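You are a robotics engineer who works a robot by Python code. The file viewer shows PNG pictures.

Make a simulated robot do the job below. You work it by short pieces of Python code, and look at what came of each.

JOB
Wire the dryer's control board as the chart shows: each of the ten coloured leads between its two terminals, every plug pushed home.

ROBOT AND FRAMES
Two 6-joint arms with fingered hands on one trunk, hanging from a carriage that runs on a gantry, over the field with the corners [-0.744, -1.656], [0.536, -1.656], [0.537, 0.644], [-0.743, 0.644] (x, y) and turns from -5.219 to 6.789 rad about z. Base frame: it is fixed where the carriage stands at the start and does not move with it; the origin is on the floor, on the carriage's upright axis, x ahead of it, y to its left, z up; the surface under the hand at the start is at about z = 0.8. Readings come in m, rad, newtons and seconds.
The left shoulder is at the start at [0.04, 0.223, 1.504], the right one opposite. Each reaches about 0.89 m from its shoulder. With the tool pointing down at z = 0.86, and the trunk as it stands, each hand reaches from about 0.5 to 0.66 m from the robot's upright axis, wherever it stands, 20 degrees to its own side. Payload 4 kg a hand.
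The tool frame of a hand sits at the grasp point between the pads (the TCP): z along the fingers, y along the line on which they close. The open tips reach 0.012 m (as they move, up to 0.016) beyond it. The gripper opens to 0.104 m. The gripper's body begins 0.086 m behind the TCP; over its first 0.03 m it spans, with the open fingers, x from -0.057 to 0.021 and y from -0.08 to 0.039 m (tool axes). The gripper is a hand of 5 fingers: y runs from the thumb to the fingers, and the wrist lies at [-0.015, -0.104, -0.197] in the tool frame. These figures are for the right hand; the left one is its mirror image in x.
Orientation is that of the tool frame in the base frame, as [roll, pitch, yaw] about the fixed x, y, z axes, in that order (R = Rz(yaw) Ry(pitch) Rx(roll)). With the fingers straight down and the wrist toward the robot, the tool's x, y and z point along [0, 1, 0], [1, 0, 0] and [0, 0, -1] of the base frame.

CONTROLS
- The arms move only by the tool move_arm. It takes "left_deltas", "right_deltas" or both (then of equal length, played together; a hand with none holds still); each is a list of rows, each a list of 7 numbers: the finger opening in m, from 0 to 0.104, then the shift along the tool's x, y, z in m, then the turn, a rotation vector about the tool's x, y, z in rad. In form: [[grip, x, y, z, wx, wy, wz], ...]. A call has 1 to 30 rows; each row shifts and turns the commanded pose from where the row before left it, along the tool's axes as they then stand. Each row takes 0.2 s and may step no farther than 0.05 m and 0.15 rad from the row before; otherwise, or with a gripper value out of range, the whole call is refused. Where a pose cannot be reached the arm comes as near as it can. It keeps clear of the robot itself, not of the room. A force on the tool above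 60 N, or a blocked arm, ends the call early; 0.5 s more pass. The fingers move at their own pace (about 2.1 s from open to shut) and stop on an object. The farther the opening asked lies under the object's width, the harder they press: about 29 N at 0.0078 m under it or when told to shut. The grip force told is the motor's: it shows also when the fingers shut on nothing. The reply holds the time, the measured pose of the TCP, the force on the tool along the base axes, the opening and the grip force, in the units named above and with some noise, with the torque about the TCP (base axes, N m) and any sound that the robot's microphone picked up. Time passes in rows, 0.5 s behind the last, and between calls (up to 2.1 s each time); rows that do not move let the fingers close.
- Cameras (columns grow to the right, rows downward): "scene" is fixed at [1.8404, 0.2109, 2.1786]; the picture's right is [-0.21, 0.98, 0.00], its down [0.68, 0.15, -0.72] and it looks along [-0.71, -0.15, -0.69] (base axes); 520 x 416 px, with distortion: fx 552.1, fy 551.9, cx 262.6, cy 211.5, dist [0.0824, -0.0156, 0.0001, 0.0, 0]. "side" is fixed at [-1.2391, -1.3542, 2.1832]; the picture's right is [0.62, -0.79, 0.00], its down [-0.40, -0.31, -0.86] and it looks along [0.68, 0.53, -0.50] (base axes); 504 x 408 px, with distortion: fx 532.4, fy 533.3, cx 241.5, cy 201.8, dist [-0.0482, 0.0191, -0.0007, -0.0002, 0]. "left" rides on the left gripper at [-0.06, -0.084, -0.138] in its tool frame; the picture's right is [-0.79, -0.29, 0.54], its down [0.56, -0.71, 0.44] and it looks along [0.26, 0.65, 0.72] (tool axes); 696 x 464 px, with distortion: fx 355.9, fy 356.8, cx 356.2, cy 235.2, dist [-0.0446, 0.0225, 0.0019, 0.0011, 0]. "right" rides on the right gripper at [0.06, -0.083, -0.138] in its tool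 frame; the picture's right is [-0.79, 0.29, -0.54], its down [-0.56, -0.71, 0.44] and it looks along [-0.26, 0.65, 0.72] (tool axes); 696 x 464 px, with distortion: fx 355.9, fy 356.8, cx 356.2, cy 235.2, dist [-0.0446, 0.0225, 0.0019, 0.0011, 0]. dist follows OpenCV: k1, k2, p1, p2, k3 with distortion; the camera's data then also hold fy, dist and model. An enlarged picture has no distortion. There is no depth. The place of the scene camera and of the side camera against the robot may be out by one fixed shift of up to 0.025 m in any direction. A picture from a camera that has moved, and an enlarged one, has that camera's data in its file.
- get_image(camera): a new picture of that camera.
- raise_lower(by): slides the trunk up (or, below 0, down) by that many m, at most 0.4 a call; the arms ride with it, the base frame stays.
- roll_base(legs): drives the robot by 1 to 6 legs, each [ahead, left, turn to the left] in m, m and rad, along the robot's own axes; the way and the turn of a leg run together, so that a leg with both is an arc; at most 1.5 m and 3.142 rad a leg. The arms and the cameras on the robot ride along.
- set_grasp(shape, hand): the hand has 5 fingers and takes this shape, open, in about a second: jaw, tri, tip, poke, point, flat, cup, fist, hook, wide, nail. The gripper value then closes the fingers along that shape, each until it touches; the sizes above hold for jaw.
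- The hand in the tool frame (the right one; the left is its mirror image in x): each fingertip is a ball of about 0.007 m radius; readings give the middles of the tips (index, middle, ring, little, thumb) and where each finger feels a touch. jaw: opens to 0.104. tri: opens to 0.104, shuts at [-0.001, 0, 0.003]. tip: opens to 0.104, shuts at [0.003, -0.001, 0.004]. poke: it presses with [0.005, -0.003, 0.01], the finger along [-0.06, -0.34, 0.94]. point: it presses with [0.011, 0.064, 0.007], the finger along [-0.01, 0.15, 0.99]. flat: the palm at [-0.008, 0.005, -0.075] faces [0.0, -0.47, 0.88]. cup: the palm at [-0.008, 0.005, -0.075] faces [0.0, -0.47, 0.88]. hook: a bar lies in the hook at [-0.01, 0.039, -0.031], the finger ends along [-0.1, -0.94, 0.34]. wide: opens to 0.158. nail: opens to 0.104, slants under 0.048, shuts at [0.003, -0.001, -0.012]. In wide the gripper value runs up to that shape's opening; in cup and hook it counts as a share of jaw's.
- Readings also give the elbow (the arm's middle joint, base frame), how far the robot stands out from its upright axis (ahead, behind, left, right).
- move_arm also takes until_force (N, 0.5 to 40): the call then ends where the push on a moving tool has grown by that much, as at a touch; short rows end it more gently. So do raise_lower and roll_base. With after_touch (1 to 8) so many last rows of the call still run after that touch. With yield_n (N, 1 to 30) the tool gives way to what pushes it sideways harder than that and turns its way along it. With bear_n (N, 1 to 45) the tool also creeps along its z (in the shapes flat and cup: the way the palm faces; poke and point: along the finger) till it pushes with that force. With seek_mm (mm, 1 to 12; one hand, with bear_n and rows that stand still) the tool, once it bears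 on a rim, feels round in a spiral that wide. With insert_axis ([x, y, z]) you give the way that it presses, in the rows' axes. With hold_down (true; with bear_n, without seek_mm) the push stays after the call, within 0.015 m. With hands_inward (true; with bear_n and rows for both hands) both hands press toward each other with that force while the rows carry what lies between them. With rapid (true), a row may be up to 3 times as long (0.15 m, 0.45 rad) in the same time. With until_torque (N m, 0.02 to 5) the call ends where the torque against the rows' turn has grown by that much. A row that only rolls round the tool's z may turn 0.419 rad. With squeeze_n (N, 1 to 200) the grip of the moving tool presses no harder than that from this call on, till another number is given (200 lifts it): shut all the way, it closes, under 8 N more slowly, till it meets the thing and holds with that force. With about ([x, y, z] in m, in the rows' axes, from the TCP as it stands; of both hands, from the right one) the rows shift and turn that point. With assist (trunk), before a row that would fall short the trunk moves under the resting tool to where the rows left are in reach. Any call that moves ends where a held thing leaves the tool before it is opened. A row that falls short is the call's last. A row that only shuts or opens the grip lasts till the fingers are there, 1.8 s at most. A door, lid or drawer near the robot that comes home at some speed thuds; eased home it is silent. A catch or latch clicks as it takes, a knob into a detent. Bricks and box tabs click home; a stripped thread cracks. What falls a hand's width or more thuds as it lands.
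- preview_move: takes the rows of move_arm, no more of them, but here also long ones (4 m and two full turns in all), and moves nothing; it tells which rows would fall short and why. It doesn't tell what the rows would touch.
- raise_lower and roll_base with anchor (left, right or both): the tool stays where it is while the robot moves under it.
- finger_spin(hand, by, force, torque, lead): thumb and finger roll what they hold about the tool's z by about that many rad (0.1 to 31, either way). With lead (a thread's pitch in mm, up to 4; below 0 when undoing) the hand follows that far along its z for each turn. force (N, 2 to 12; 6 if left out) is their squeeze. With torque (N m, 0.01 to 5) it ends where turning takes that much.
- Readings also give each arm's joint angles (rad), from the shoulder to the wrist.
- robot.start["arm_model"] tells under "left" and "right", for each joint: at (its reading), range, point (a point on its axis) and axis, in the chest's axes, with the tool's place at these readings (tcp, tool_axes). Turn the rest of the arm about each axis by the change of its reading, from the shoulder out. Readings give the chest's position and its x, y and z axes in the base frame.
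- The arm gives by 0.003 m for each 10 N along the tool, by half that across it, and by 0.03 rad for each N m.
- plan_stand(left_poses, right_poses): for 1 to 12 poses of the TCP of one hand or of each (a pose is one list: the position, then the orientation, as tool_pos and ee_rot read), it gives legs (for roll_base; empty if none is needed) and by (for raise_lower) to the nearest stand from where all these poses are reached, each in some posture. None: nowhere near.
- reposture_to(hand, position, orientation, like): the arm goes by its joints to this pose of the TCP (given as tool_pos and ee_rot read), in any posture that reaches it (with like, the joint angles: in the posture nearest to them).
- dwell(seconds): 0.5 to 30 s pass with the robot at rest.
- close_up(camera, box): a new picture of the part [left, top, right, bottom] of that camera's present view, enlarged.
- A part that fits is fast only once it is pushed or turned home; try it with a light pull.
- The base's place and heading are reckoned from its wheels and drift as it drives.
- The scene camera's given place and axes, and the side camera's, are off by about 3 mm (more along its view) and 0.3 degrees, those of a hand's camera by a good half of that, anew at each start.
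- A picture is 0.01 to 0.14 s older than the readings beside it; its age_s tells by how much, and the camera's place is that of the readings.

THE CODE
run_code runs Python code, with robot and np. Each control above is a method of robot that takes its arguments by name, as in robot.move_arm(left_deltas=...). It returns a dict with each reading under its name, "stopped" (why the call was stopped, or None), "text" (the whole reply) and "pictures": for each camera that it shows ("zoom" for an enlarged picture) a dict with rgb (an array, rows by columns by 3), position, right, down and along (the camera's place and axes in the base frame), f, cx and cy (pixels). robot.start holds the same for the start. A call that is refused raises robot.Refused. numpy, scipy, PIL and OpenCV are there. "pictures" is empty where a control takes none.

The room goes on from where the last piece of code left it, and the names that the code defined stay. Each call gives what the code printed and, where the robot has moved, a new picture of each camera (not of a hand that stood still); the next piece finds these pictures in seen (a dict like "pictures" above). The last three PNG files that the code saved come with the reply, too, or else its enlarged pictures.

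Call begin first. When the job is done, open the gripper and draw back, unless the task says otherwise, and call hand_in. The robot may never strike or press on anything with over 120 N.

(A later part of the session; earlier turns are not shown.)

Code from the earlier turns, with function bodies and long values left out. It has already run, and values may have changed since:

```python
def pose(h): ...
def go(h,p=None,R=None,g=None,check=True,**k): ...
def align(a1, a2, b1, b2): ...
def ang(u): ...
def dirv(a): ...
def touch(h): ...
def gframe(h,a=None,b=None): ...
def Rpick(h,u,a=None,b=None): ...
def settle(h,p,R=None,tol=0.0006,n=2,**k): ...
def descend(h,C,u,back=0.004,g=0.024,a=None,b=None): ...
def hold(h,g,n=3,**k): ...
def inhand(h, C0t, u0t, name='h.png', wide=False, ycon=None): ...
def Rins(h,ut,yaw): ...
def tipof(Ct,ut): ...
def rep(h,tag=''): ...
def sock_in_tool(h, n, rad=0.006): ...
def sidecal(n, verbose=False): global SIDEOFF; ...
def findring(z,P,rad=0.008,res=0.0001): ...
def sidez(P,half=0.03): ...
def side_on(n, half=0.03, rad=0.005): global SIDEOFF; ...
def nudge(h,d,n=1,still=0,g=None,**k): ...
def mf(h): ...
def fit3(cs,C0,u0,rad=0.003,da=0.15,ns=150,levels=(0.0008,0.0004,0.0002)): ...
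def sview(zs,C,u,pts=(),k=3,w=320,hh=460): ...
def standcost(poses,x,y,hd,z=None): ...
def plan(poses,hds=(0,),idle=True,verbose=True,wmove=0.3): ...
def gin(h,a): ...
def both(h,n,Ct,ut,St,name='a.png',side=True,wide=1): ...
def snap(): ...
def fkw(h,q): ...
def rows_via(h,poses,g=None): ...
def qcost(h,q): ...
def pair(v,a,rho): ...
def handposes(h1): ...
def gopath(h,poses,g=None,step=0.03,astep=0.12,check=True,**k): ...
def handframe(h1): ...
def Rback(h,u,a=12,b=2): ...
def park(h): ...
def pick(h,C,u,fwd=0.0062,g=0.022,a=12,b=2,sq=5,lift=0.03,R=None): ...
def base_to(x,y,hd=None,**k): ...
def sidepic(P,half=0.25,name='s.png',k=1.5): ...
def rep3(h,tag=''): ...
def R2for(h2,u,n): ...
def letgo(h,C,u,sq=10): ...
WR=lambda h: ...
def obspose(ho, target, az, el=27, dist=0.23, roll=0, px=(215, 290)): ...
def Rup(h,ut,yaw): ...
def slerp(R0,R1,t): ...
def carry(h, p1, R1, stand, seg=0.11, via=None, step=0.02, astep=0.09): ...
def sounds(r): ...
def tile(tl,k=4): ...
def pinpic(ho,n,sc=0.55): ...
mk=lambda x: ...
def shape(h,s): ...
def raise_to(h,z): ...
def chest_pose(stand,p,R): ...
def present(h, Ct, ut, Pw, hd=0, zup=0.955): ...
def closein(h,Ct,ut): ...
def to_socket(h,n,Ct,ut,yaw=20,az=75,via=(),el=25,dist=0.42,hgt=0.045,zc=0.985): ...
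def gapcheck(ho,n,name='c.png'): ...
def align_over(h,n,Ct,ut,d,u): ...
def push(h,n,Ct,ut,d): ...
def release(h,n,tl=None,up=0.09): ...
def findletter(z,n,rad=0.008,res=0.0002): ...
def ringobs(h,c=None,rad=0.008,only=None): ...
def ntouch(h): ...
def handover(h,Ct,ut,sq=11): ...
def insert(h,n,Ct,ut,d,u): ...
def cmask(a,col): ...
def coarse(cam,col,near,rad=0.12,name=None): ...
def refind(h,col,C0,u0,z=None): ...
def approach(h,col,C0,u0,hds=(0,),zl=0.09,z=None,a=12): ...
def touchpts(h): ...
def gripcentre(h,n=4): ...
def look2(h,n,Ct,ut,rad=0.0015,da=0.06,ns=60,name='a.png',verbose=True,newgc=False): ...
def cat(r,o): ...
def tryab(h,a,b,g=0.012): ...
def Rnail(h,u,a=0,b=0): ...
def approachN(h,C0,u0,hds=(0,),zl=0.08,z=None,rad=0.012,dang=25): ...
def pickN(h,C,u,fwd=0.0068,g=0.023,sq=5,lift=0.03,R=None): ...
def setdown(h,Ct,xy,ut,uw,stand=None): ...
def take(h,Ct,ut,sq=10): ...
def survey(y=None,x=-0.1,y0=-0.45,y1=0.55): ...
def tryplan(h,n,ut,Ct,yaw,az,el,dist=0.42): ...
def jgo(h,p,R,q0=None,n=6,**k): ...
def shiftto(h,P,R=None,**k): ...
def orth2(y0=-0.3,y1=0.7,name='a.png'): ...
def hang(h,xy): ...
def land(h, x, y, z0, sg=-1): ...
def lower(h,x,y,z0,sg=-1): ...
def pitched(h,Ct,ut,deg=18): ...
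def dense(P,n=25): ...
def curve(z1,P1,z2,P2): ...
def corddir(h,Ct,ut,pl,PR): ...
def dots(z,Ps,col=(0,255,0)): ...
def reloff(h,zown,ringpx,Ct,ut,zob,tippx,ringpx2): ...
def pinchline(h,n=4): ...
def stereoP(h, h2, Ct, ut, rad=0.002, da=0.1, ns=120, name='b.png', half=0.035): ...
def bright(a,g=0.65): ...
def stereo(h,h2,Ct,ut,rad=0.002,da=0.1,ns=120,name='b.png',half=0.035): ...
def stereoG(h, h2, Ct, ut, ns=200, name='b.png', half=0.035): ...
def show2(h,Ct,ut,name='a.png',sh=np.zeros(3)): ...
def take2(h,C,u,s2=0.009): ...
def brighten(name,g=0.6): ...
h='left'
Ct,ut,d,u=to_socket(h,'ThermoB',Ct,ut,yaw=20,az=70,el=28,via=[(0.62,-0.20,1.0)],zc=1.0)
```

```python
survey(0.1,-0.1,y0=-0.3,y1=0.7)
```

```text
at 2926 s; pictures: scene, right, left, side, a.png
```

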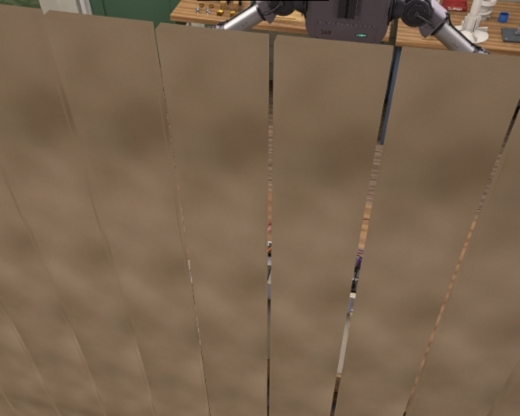

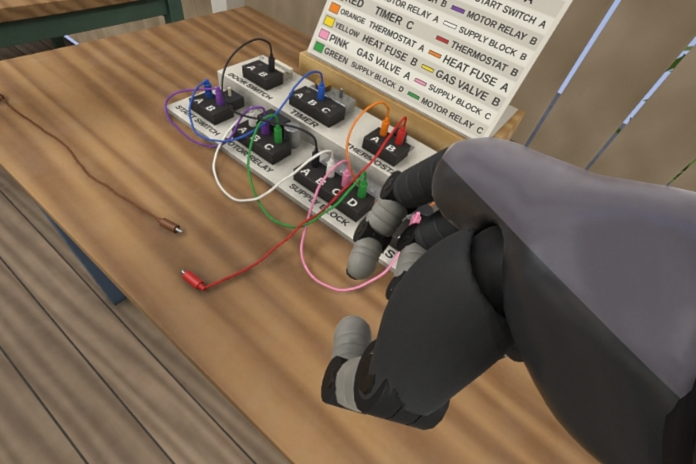

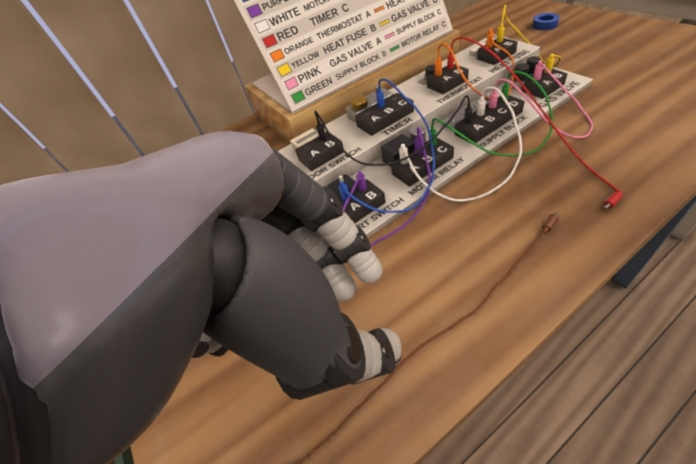

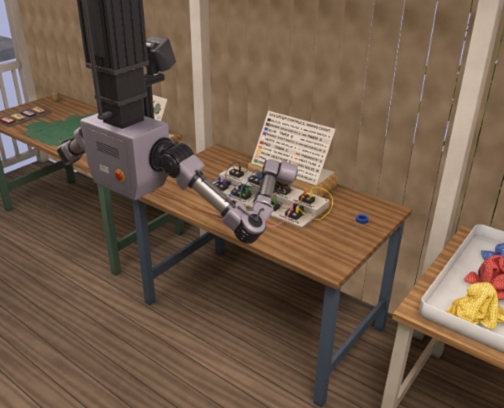

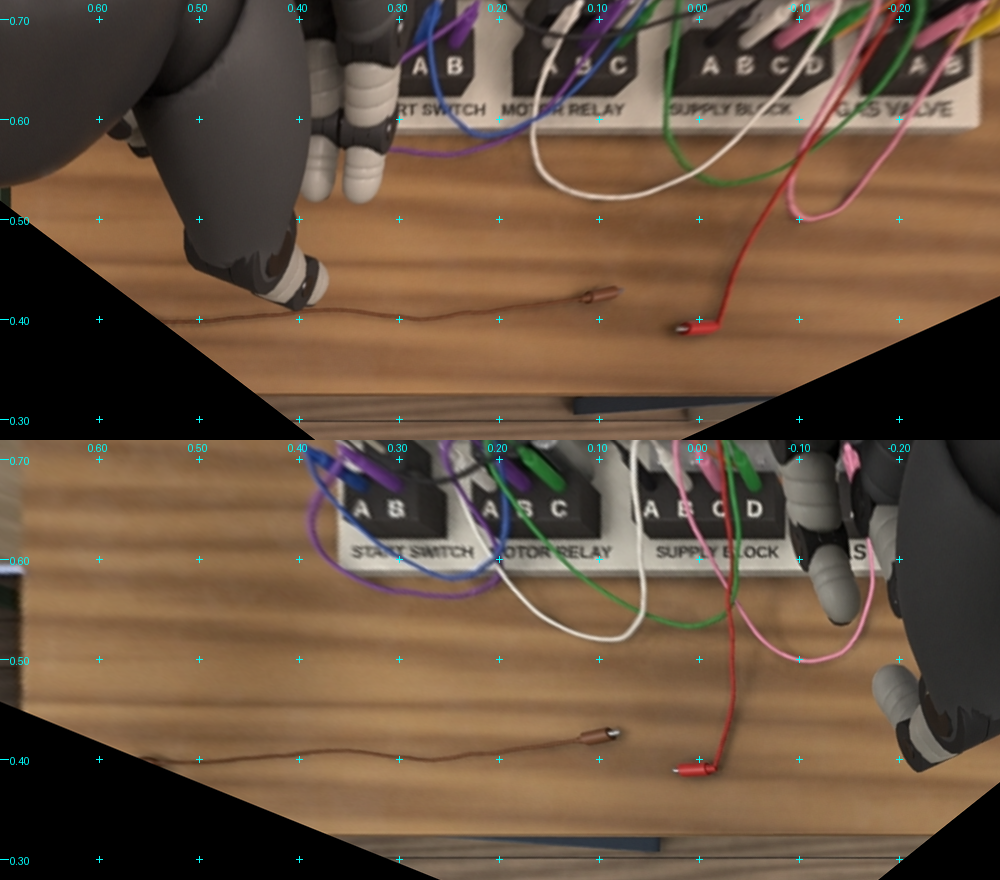

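```python
h='left'
C,u,s=approachN(h,(0.391,0.004),dirv(92)); print(C,u,s)
```

```text
stand [-0.15 -0.4   0.  ]
plug [0.3912 0.0051 0.806 ] ang 93.0 score 0.51
[0.3912 0.0051 0.806 ] [-0.0521  0.9986  0.    ] 0.5105520486831665
at 2942 s; pictures: scene, right, left, side, f.png
```

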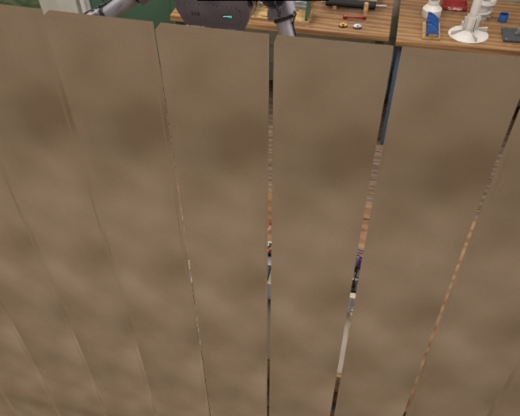

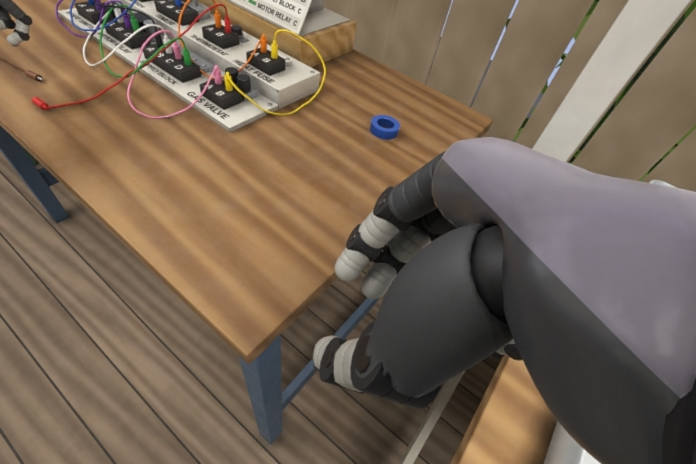

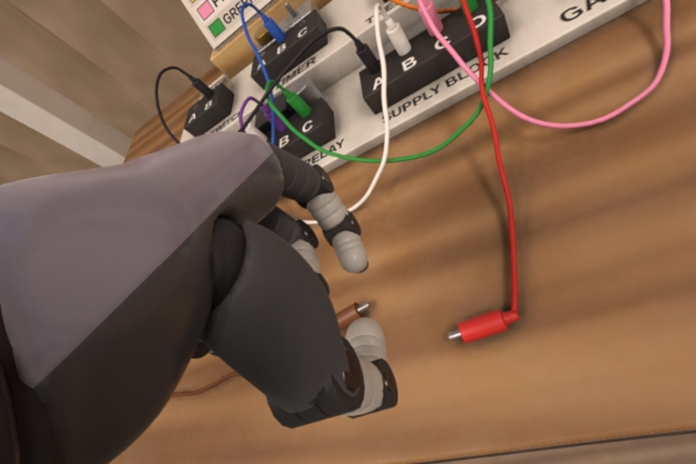

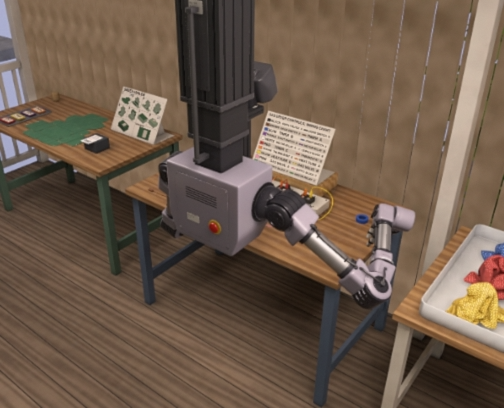

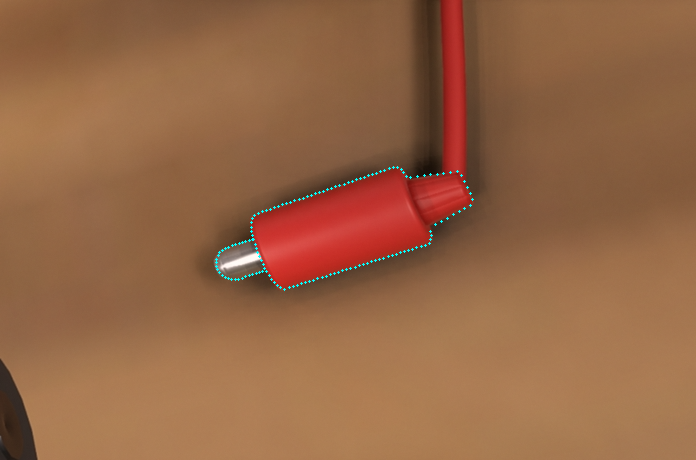

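```python
Ct,ut=pickN(h,C,u,fwd=0.006); print(Ct,ut)
p,R=pose(h); go(h,[p[0]+0.04,p[1]-0.02,0.94],R,step=0.012); rep(h)
```

```text
down: off [-0.4  1.6  1.9] touch None stop True
shut t 2950.5 w 0.0095 gf 5.0 F [1.5, 0.8, 2.2] tips [ -7.6   9.2 -12.8  -0.6 -13.8 -13.7] touch [[-0.0065, 0.0056, -0.0103], -, -, -, [-0.0017, -0.0076, -0.0124]] 
Ct [-11.   -3.  -10.7]
lift t 2952.0 w 0.0081 gf 5.0 F [-0.2, -0.6, -0.3] tips [ -7.6   9.2 -12.8   0.1 -13.6 -13. ] touch [[-0.0048, 0.0048, -0.0109], -, -, -, [-0.001, -0.0076, -0.0114]] 
[-0.011  -0.003  -0.0107] [ 0.9786  0.2056 -0.0017]
 t 2954.5 w 0.0081 gf 5.1 F [0.0, -0.6, -0.7] tips [ -7.6   9.2 -12.8   0.1 -13.6 -13. ] touch [[-0.0043, 0.0049, -0.0112], -, -, -, [-0.0016, -0.0077, -0.0115]]
at 2955 s; pictures: scene, left, side
```

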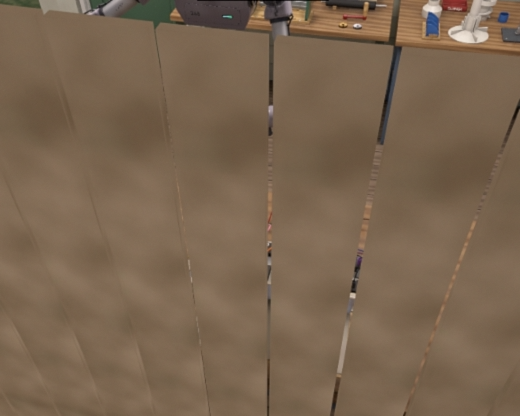

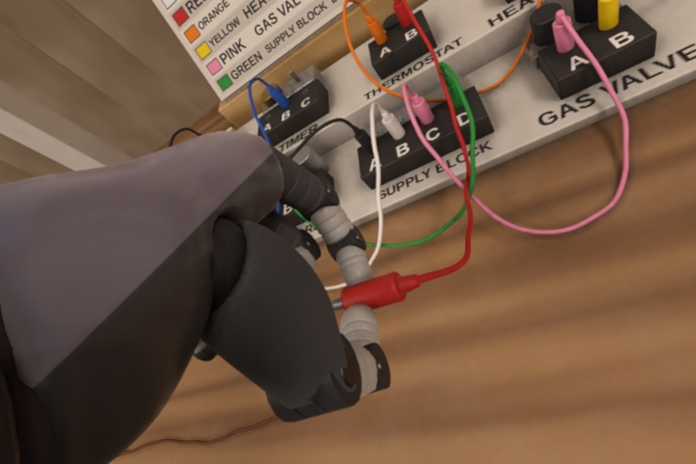

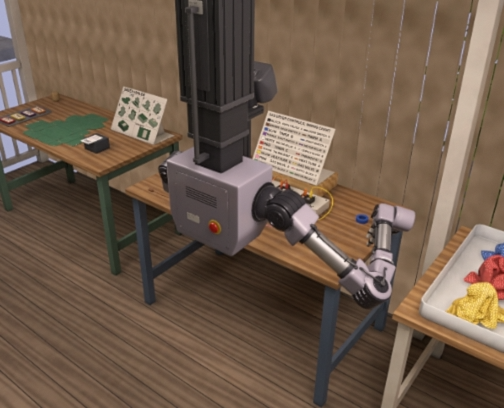

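```python
Ct,ut=present(h,Ct,ut,(0.51,-0.09))
```

```text
presented t 2966.3 w 0.0081 gf 4.3 F [0.1, 1.1, 0.7] tips [ -7.6   9.2 -12.8   0.1 -13.6 -13. ] touch [[-0.0047, 0.0048, -0.0116], -, -, -, [-0.0024, -0.0078, -0.012]] 
stereoP Ct [-10.9  -3.3 -11.4] ut [ 0.96   0.28  -0.026] cam2 shift 0.9 score 0.44
at 2972 s; pictures: scene, right, left, side, a.png
```

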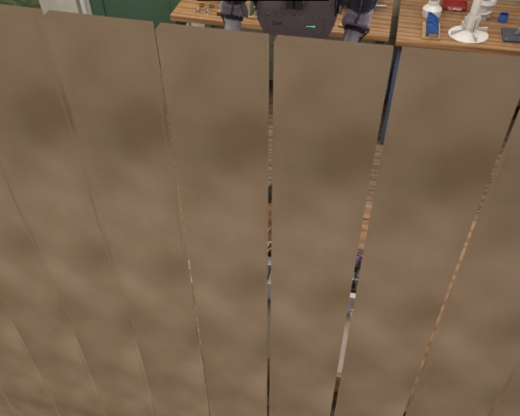

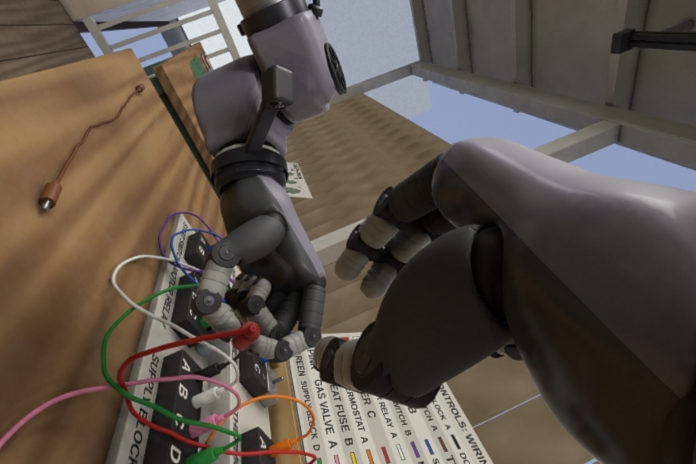

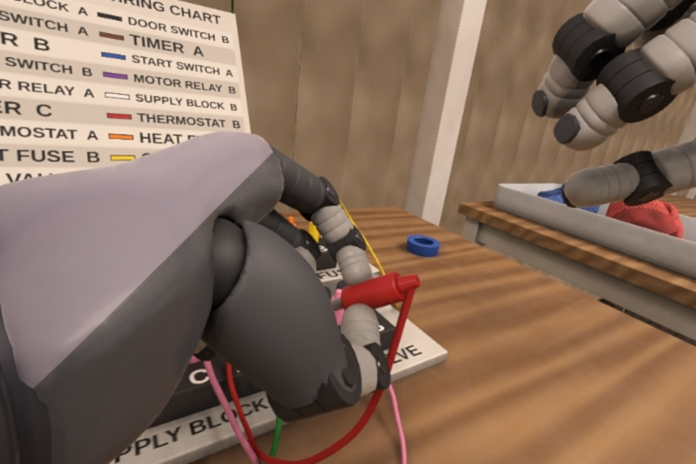

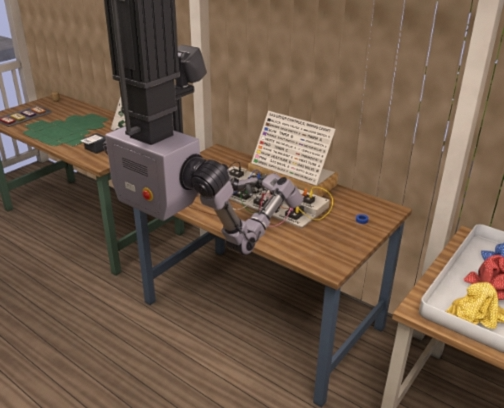

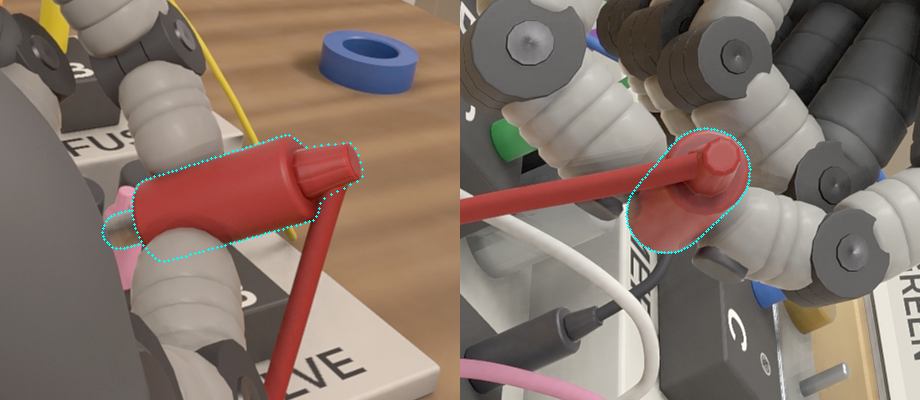

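```python
Ct,ut=handover(h,Ct,ut); h='right'; print(Ct,ut)
```

```text
stereoP Ct [-11.2  -3.8 -12.1] ut [ 0.96   0.278 -0.027] cam2 shift 0.3 score 0.40
pinch ahead 7.5, take behind 7.5 w 0.0081
in [ 0.2  0.1 -1. ] None
shut t 2981.1 w 0.005 gf 6.5 F [0.1, -1.2, -0.1] tips [  5.6  10.6   4.3 -10.1   6.    3.3  -0.1 -11.7   3.7] touch [[0.0046, 0.0047, 0.0036], [-0.0057, 0.0047, 0.0034], -, -, [0.0005, -0.0056, 0.0039]] 
held t 2986.5 w 0.0035 gf 11.1 F [-0.1, -0.4, -0.5] tips [  5.6  10.6   4.3  -9.9   6.    4.3   0.3 -10.9   3.3] touch [[0.0036, 0.0059, 0.0039], [-0.0051, 0.0031, 0.0041], -, -, [-0.0005, -0.0058, 0.0028]] 
stereoG G [0.8 0.4 3.8] Ct [ 0.2 -0.2 11.5] ut [-0.005 -0.065  0.998] cam2 shift -1.0 score 0.32
[ 0.0002 -0.0002  0.0115] [-0.0048 -0.0653  0.9979]
at 2989 s; pictures: scene, right, left, side, a.png, b.png
```

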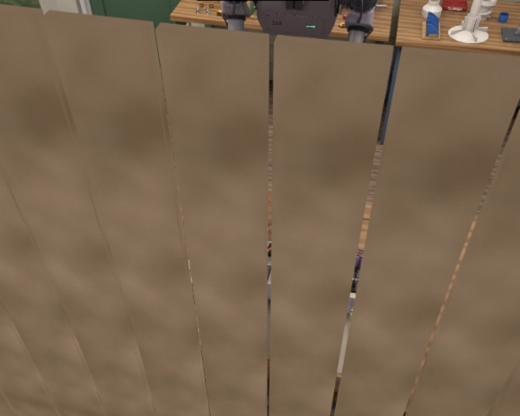

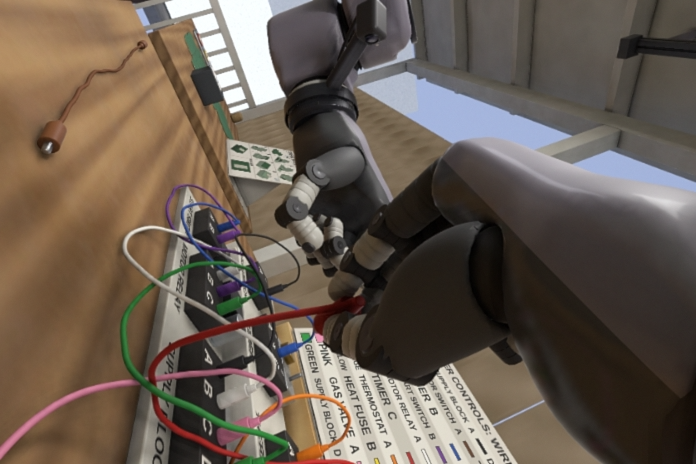

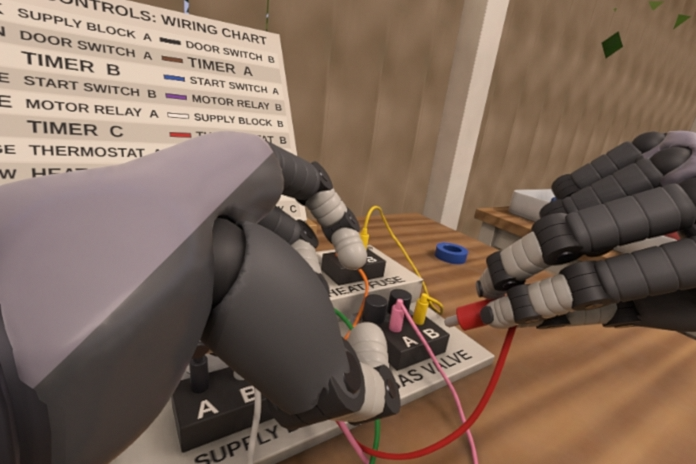

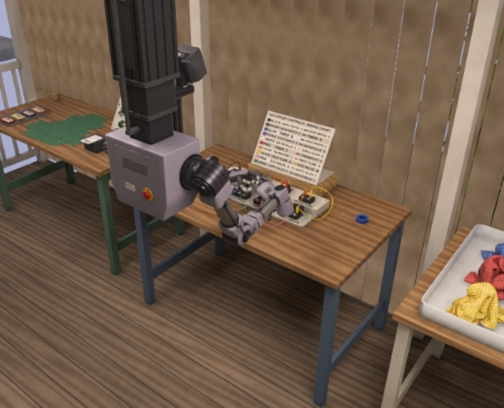

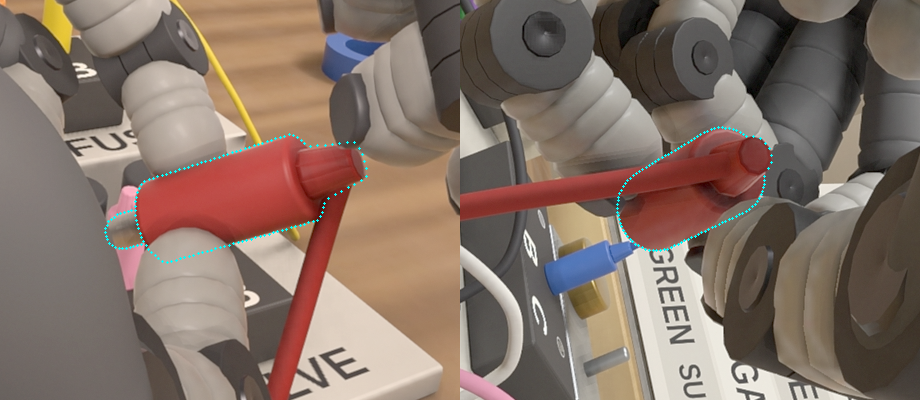

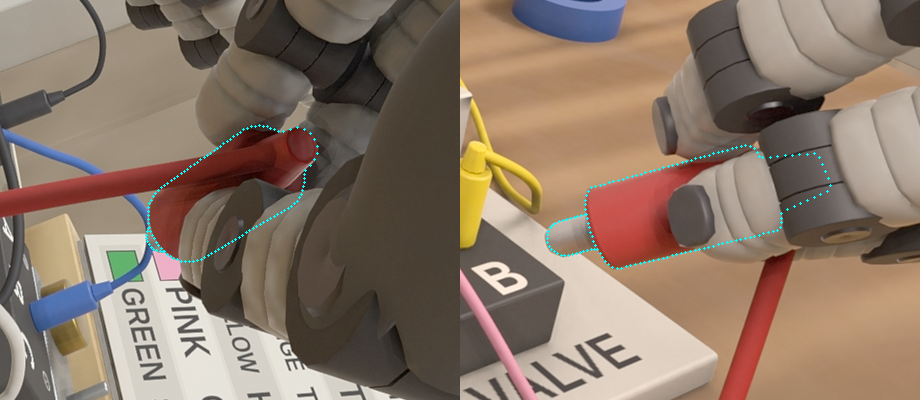

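```python
print(tryplan(h,'TimerC',ut,Ct,15,60,26))
Ct,ut,d,u=to_socket(h,'TimerC',Ct,ut,yaw=15,az=60,el=26,via=[(0.55,-0.04,1.03),(0.66,0.05,1.04)],zc=1.02)
```

```text
15 60 26 [0.03 0.29 0.  ] cost 0.41 [array([ 0.83, -0.06,  0.83,  0.13, -0.97, -0.26]), array([ 0.53, -0.06,  1.21,  1.07, -0.96, -0.44])] [0.69 0.33 0.97]
None
 t 3012.2 w 0.0017 gf 7.7 F [0.1, 0.9, -0.3] tips [  6.5   9.9   5.7 -10.1   5.1   4.1  -0.1 -10.5   2.6] touch [[0.0047, 0.0058, 0.0046], [-0.0063, 0.0033, 0.0033], -, -, [0.0004, -0.0063, 0.0025]] 
locate 7 OFF mm/mrad [-0.6075  0.0581  0.0346 -1.1171] rms 0.09
grip centre [0.1 0.6 3.9]
look 6 7 axis [ 0.006 -0.056] tip->socket [ -1.3   1.7 -43.6] Ct [-0.7  0.2 12.9] score 0.35 pen 0.001
at 3014 s; pictures: scene, right, left, side, a.png
```

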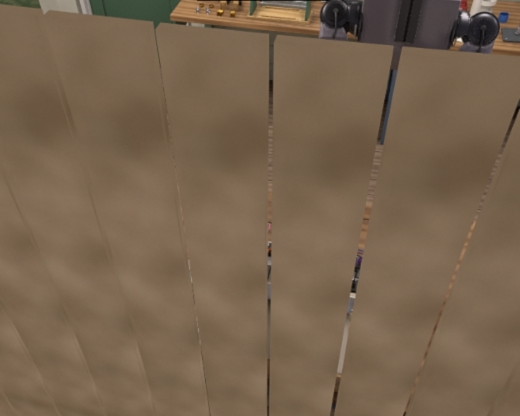

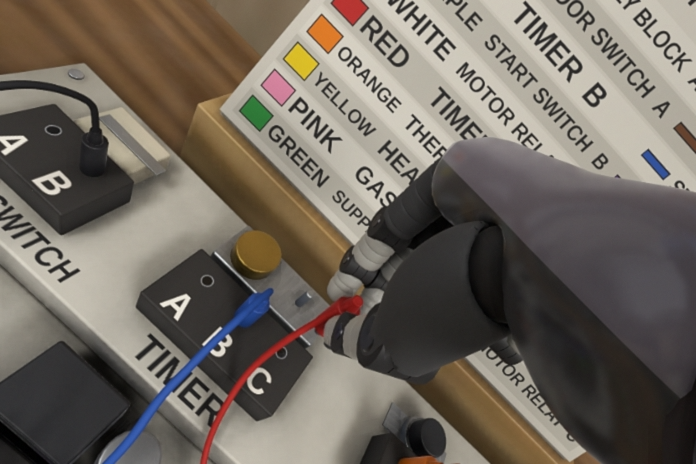

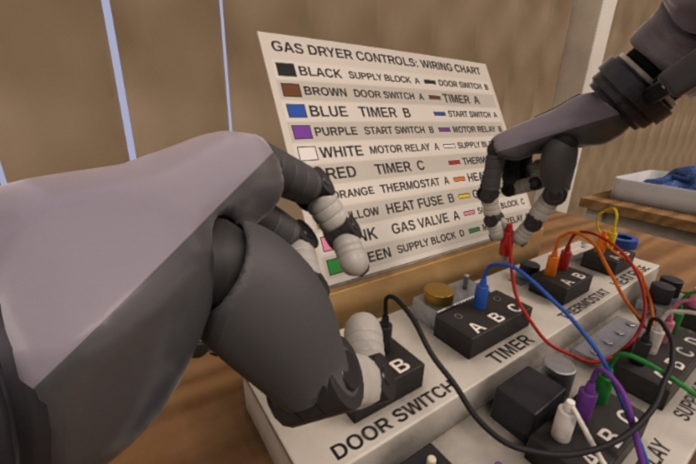

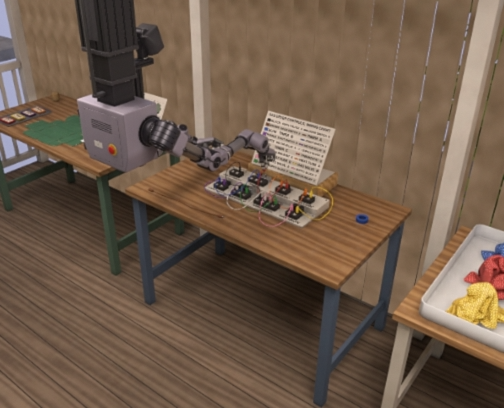

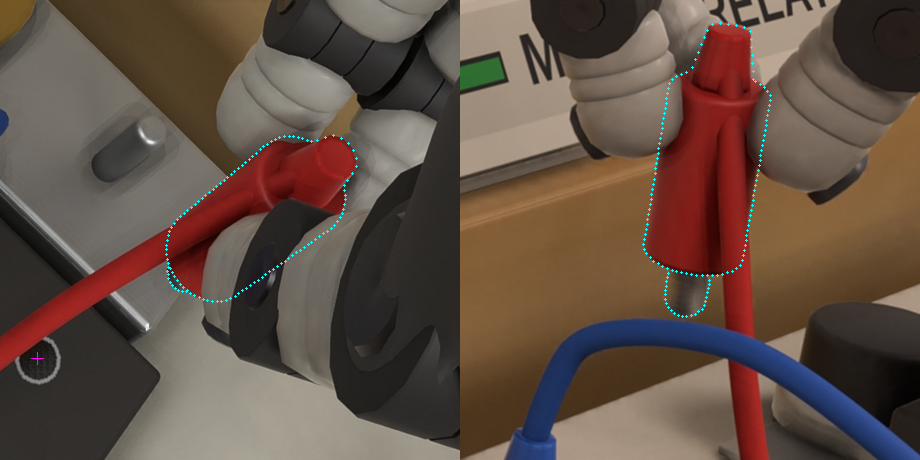

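```python
Ct,ut,d,u=align_over(h,'TimerC',Ct,ut,d,u)
```

```text
look 6 7 axis [-0.003  0.001] tip->socket [  1.1  -0.2 -20.1] Ct [-0.6  0.2 12.8] score 0.34 pen 0.000
look 6 7 axis [-0.007  0.004] tip->socket [ 0.4  0.3 -7. ] Ct [-0.6  0.3 12.8] score 0.34 pen 0.001
at 3016 s; pictures: scene, right, side, a.png
```

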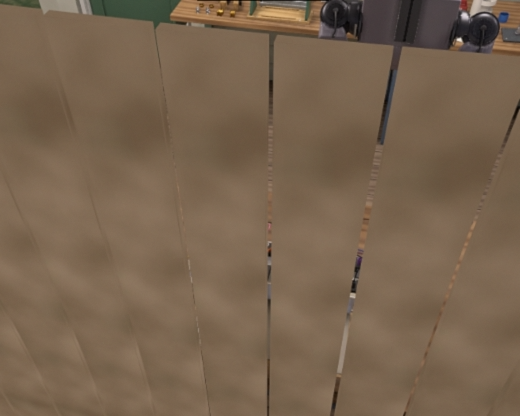

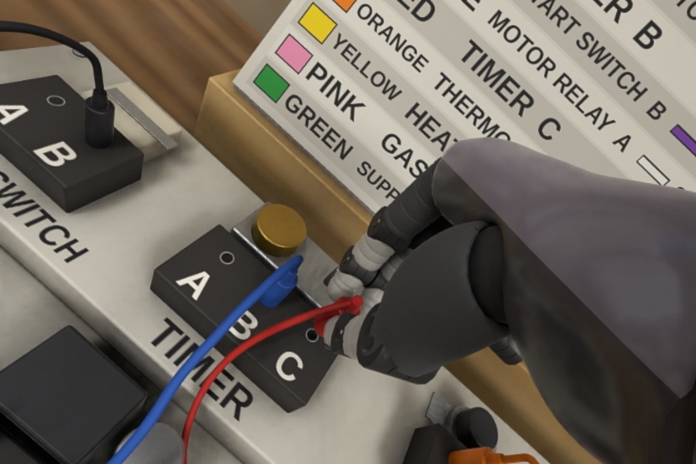

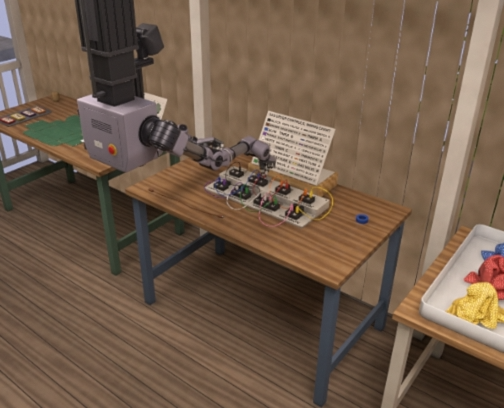

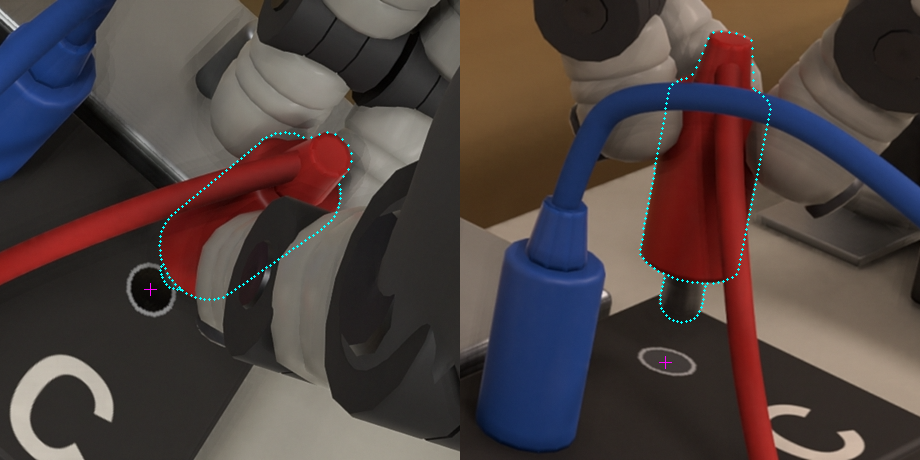

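```python
Ct,ut,tl=push(h,'TimerC',Ct,ut,d)
release(h,'TimerC',tl)
```

```text
look 5 7 axis [-0.056  0.003] tip->socket [ 0.5 -0.1  1.9] Ct [-0.3 -0.1 12.1] score 0.36 pen 0.001
   F [-0.61 -0.31  3.25]
look 5 7 axis [-0.062  0.004] tip->socket [0.2 0.2 4.3] Ct [-0.5  0.4 12.2] score 0.36 pen 0.005
   F [-0.74 -0.31  7.67]
Fz 1.6 2.3 2.8 3.2 4.8 5.2 6.1 7.0 7.7 8.1 9.5 11.1 10.6 12.7 10.4 SNAP F [-1.68  0.47 10.4 ]
seated at [-1.89  0.76 12.11]
eased [1.92 0.3  1.38]
gap 0.0 mm, lean -1.2 deg, score 0.46, rings 6
at 3042 s; pictures: scene, right, side, a.png, b.png
```

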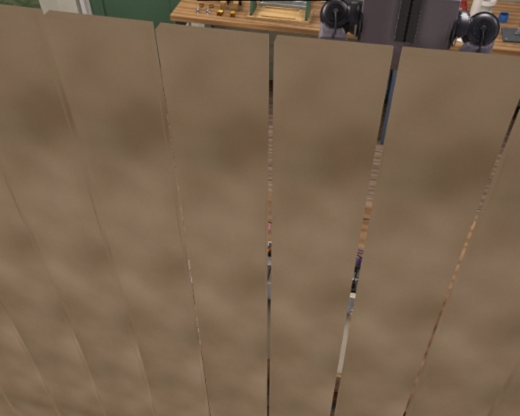

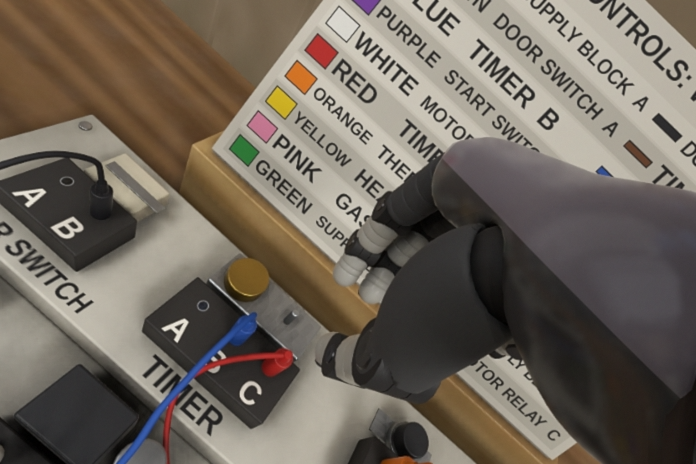

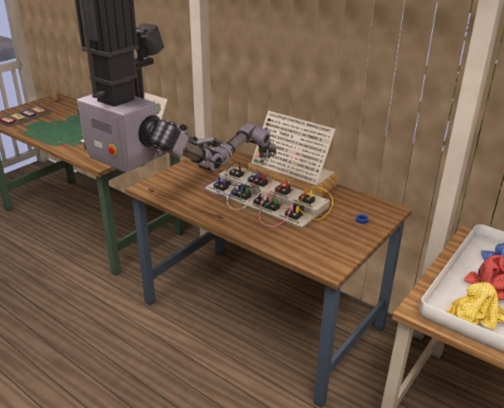

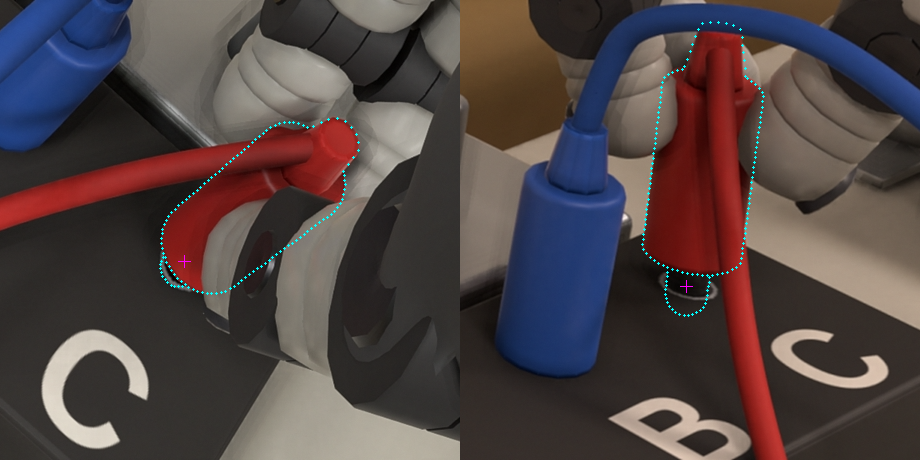

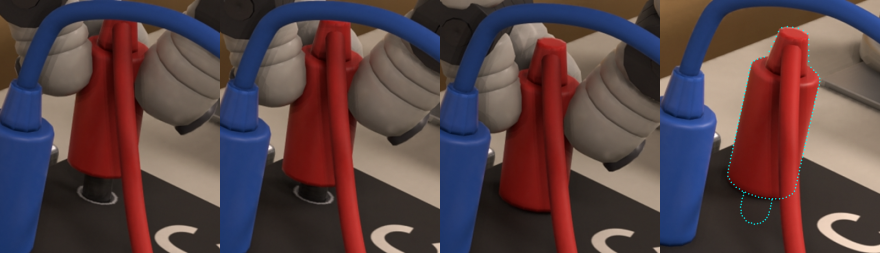

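```python
survey(0.3,-0.1,y0=-0.3,y1=0.7)
```

```text
at 3053 s; pictures: scene, right, left, side, a.png
```

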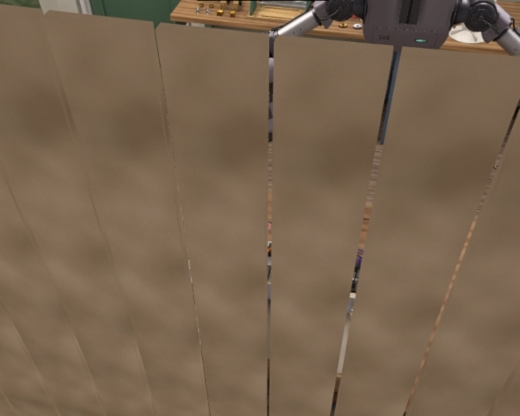

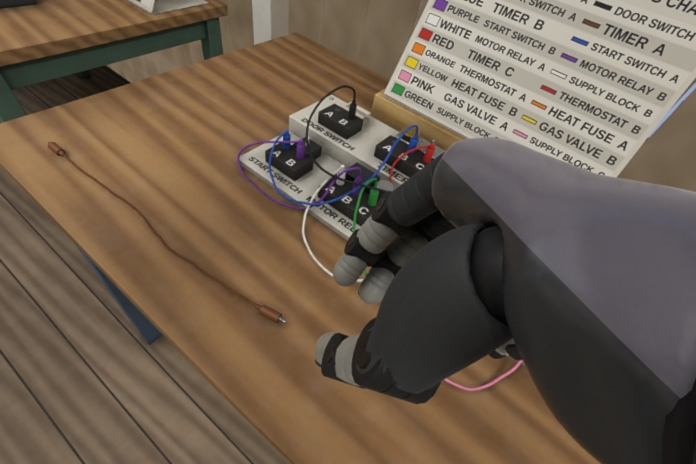

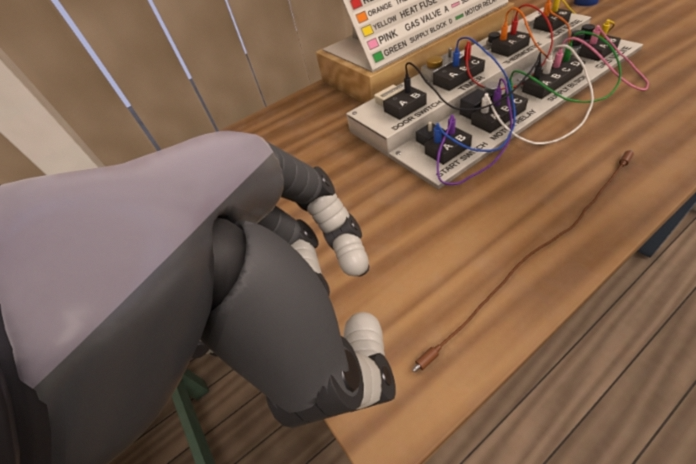

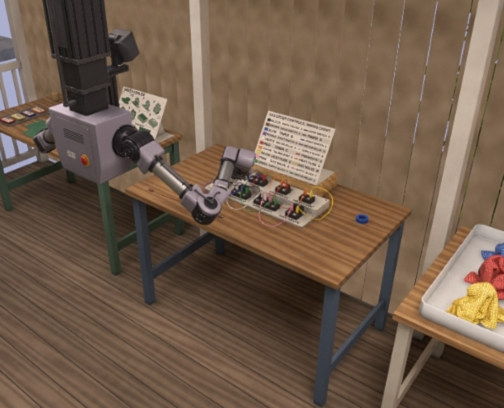

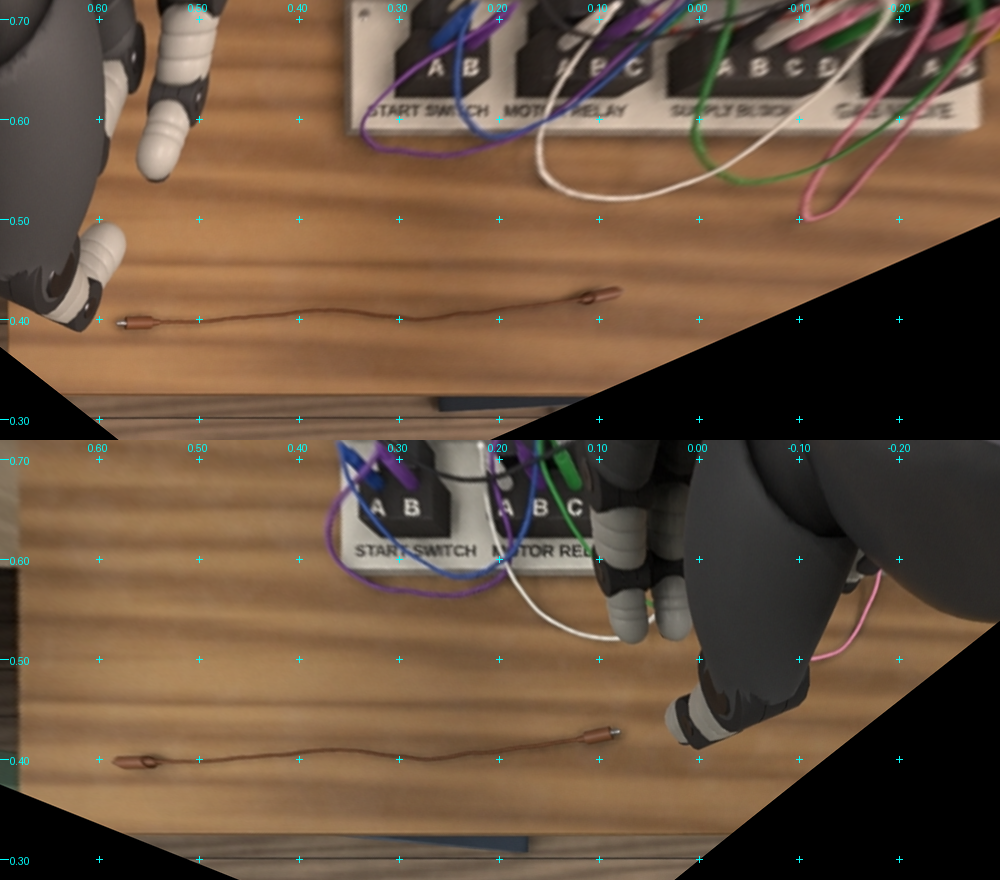

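```python
h='right'
C,u,s=approachN(h,(0.4245,0.098),dirv(-78)); print(C,u,s)
```

```text
stand [-0.12  0.47  0.  ]
plug [0.4237 0.1011 0.806 ] ang -78.1 score 0.26
[0.4237 0.1011 0.806 ] [ 0.2062 -0.9785  0.    ] 0.26438775658607483
at 3068 s; pictures: scene, right, left, side, f.png
```

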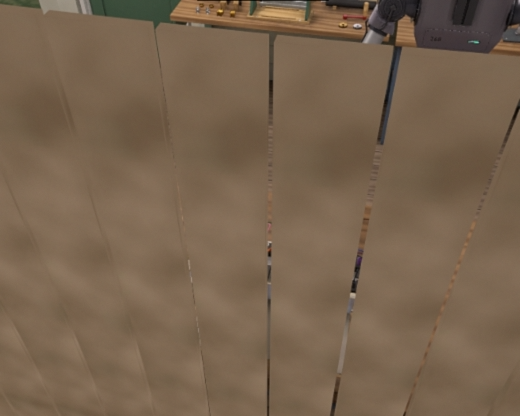

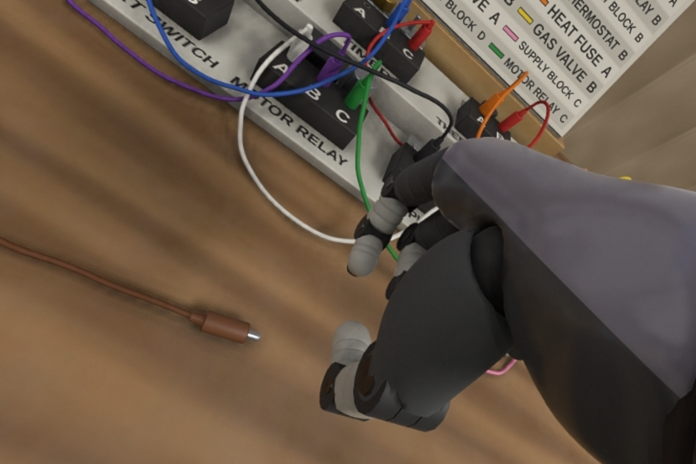

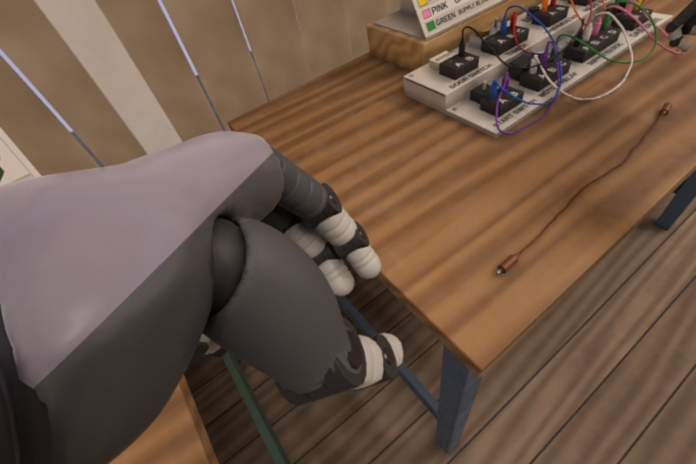

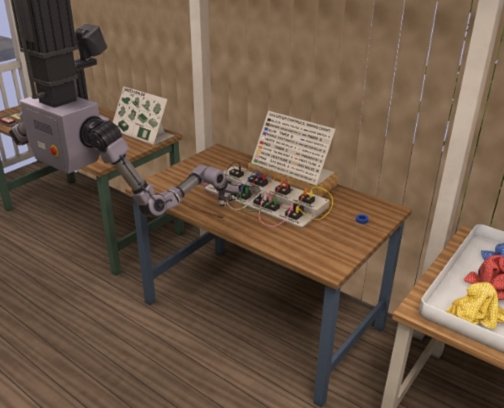

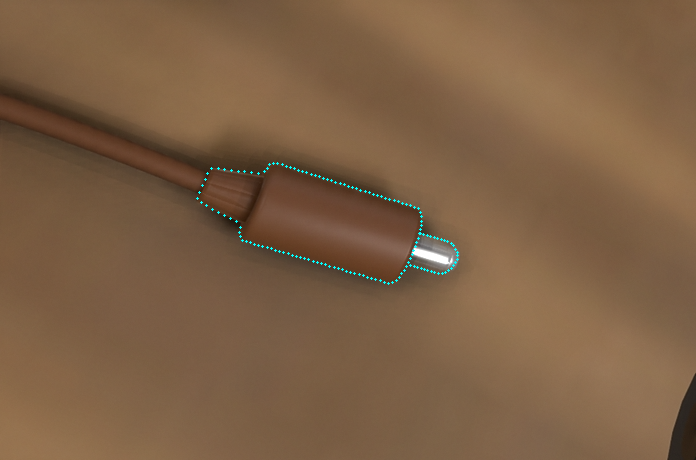

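```python
Ct,ut=pickN(h,C,u,fwd=0.006); print(Ct,ut)
p,R=pose(h); go(h,[p[0]+0.05,p[1]-0.02,0.95],R,step=0.012); rep(h)
shiftto(h,[0.57,0.06,0.97],step=0.012); shiftto(h,[0.57,-0.07,0.97],step=0.012); rep(h)
orth2(-0.3,0.7)
```

```text
down: off [-1.5  0.2  2.2] touch None stop True
shut t 3076.1 w 0.011 gf 4.5 F [1.2, 0.7, 2.9] tips [  7.1  10.4 -12.5   0.  -13.4 -15.3] touch [[0.006, 0.0065, -0.0113], -, -, -, [0.0019, -0.0073, -0.0127]] 
Ct [  8.5  -2.2 -11.9]
lift t 3077.5 w 0.0108 gf 4.7 F [-0.7, 0.2, -0.4] tips [  7.1  10.4 -12.5   0.  -13.4 -15.3] touch [[0.006, 0.0051, -0.012], -, -, -, [0.0018, -0.007, -0.0131]] 
[ 0.0085 -0.0022 -0.0119] [-0.9781  0.208   0.0023]
 t 3081.2 w 0.0107 gf 5.3 F [0.0, 0.3, 0.0] tips [  7.1  10.4 -12.5   0.  -13.4 -15.3] touch [[0.0057, 0.0048, -0.0125], -, -, -, [0.0011, -0.007, -0.0127]] 
 t 3090.3 w 0.0077 gf 5.4 F [0.9, -0.2, -0.2] tips [  6.1  10.1 -11.9   0.4 -12.9 -13. ] touch [[0.0059, 0.0043, -0.0105], -, -, -, [0.0019, -0.007, -0.0116]]
at 3091 s; pictures: scene, right, left, side, a.png
```

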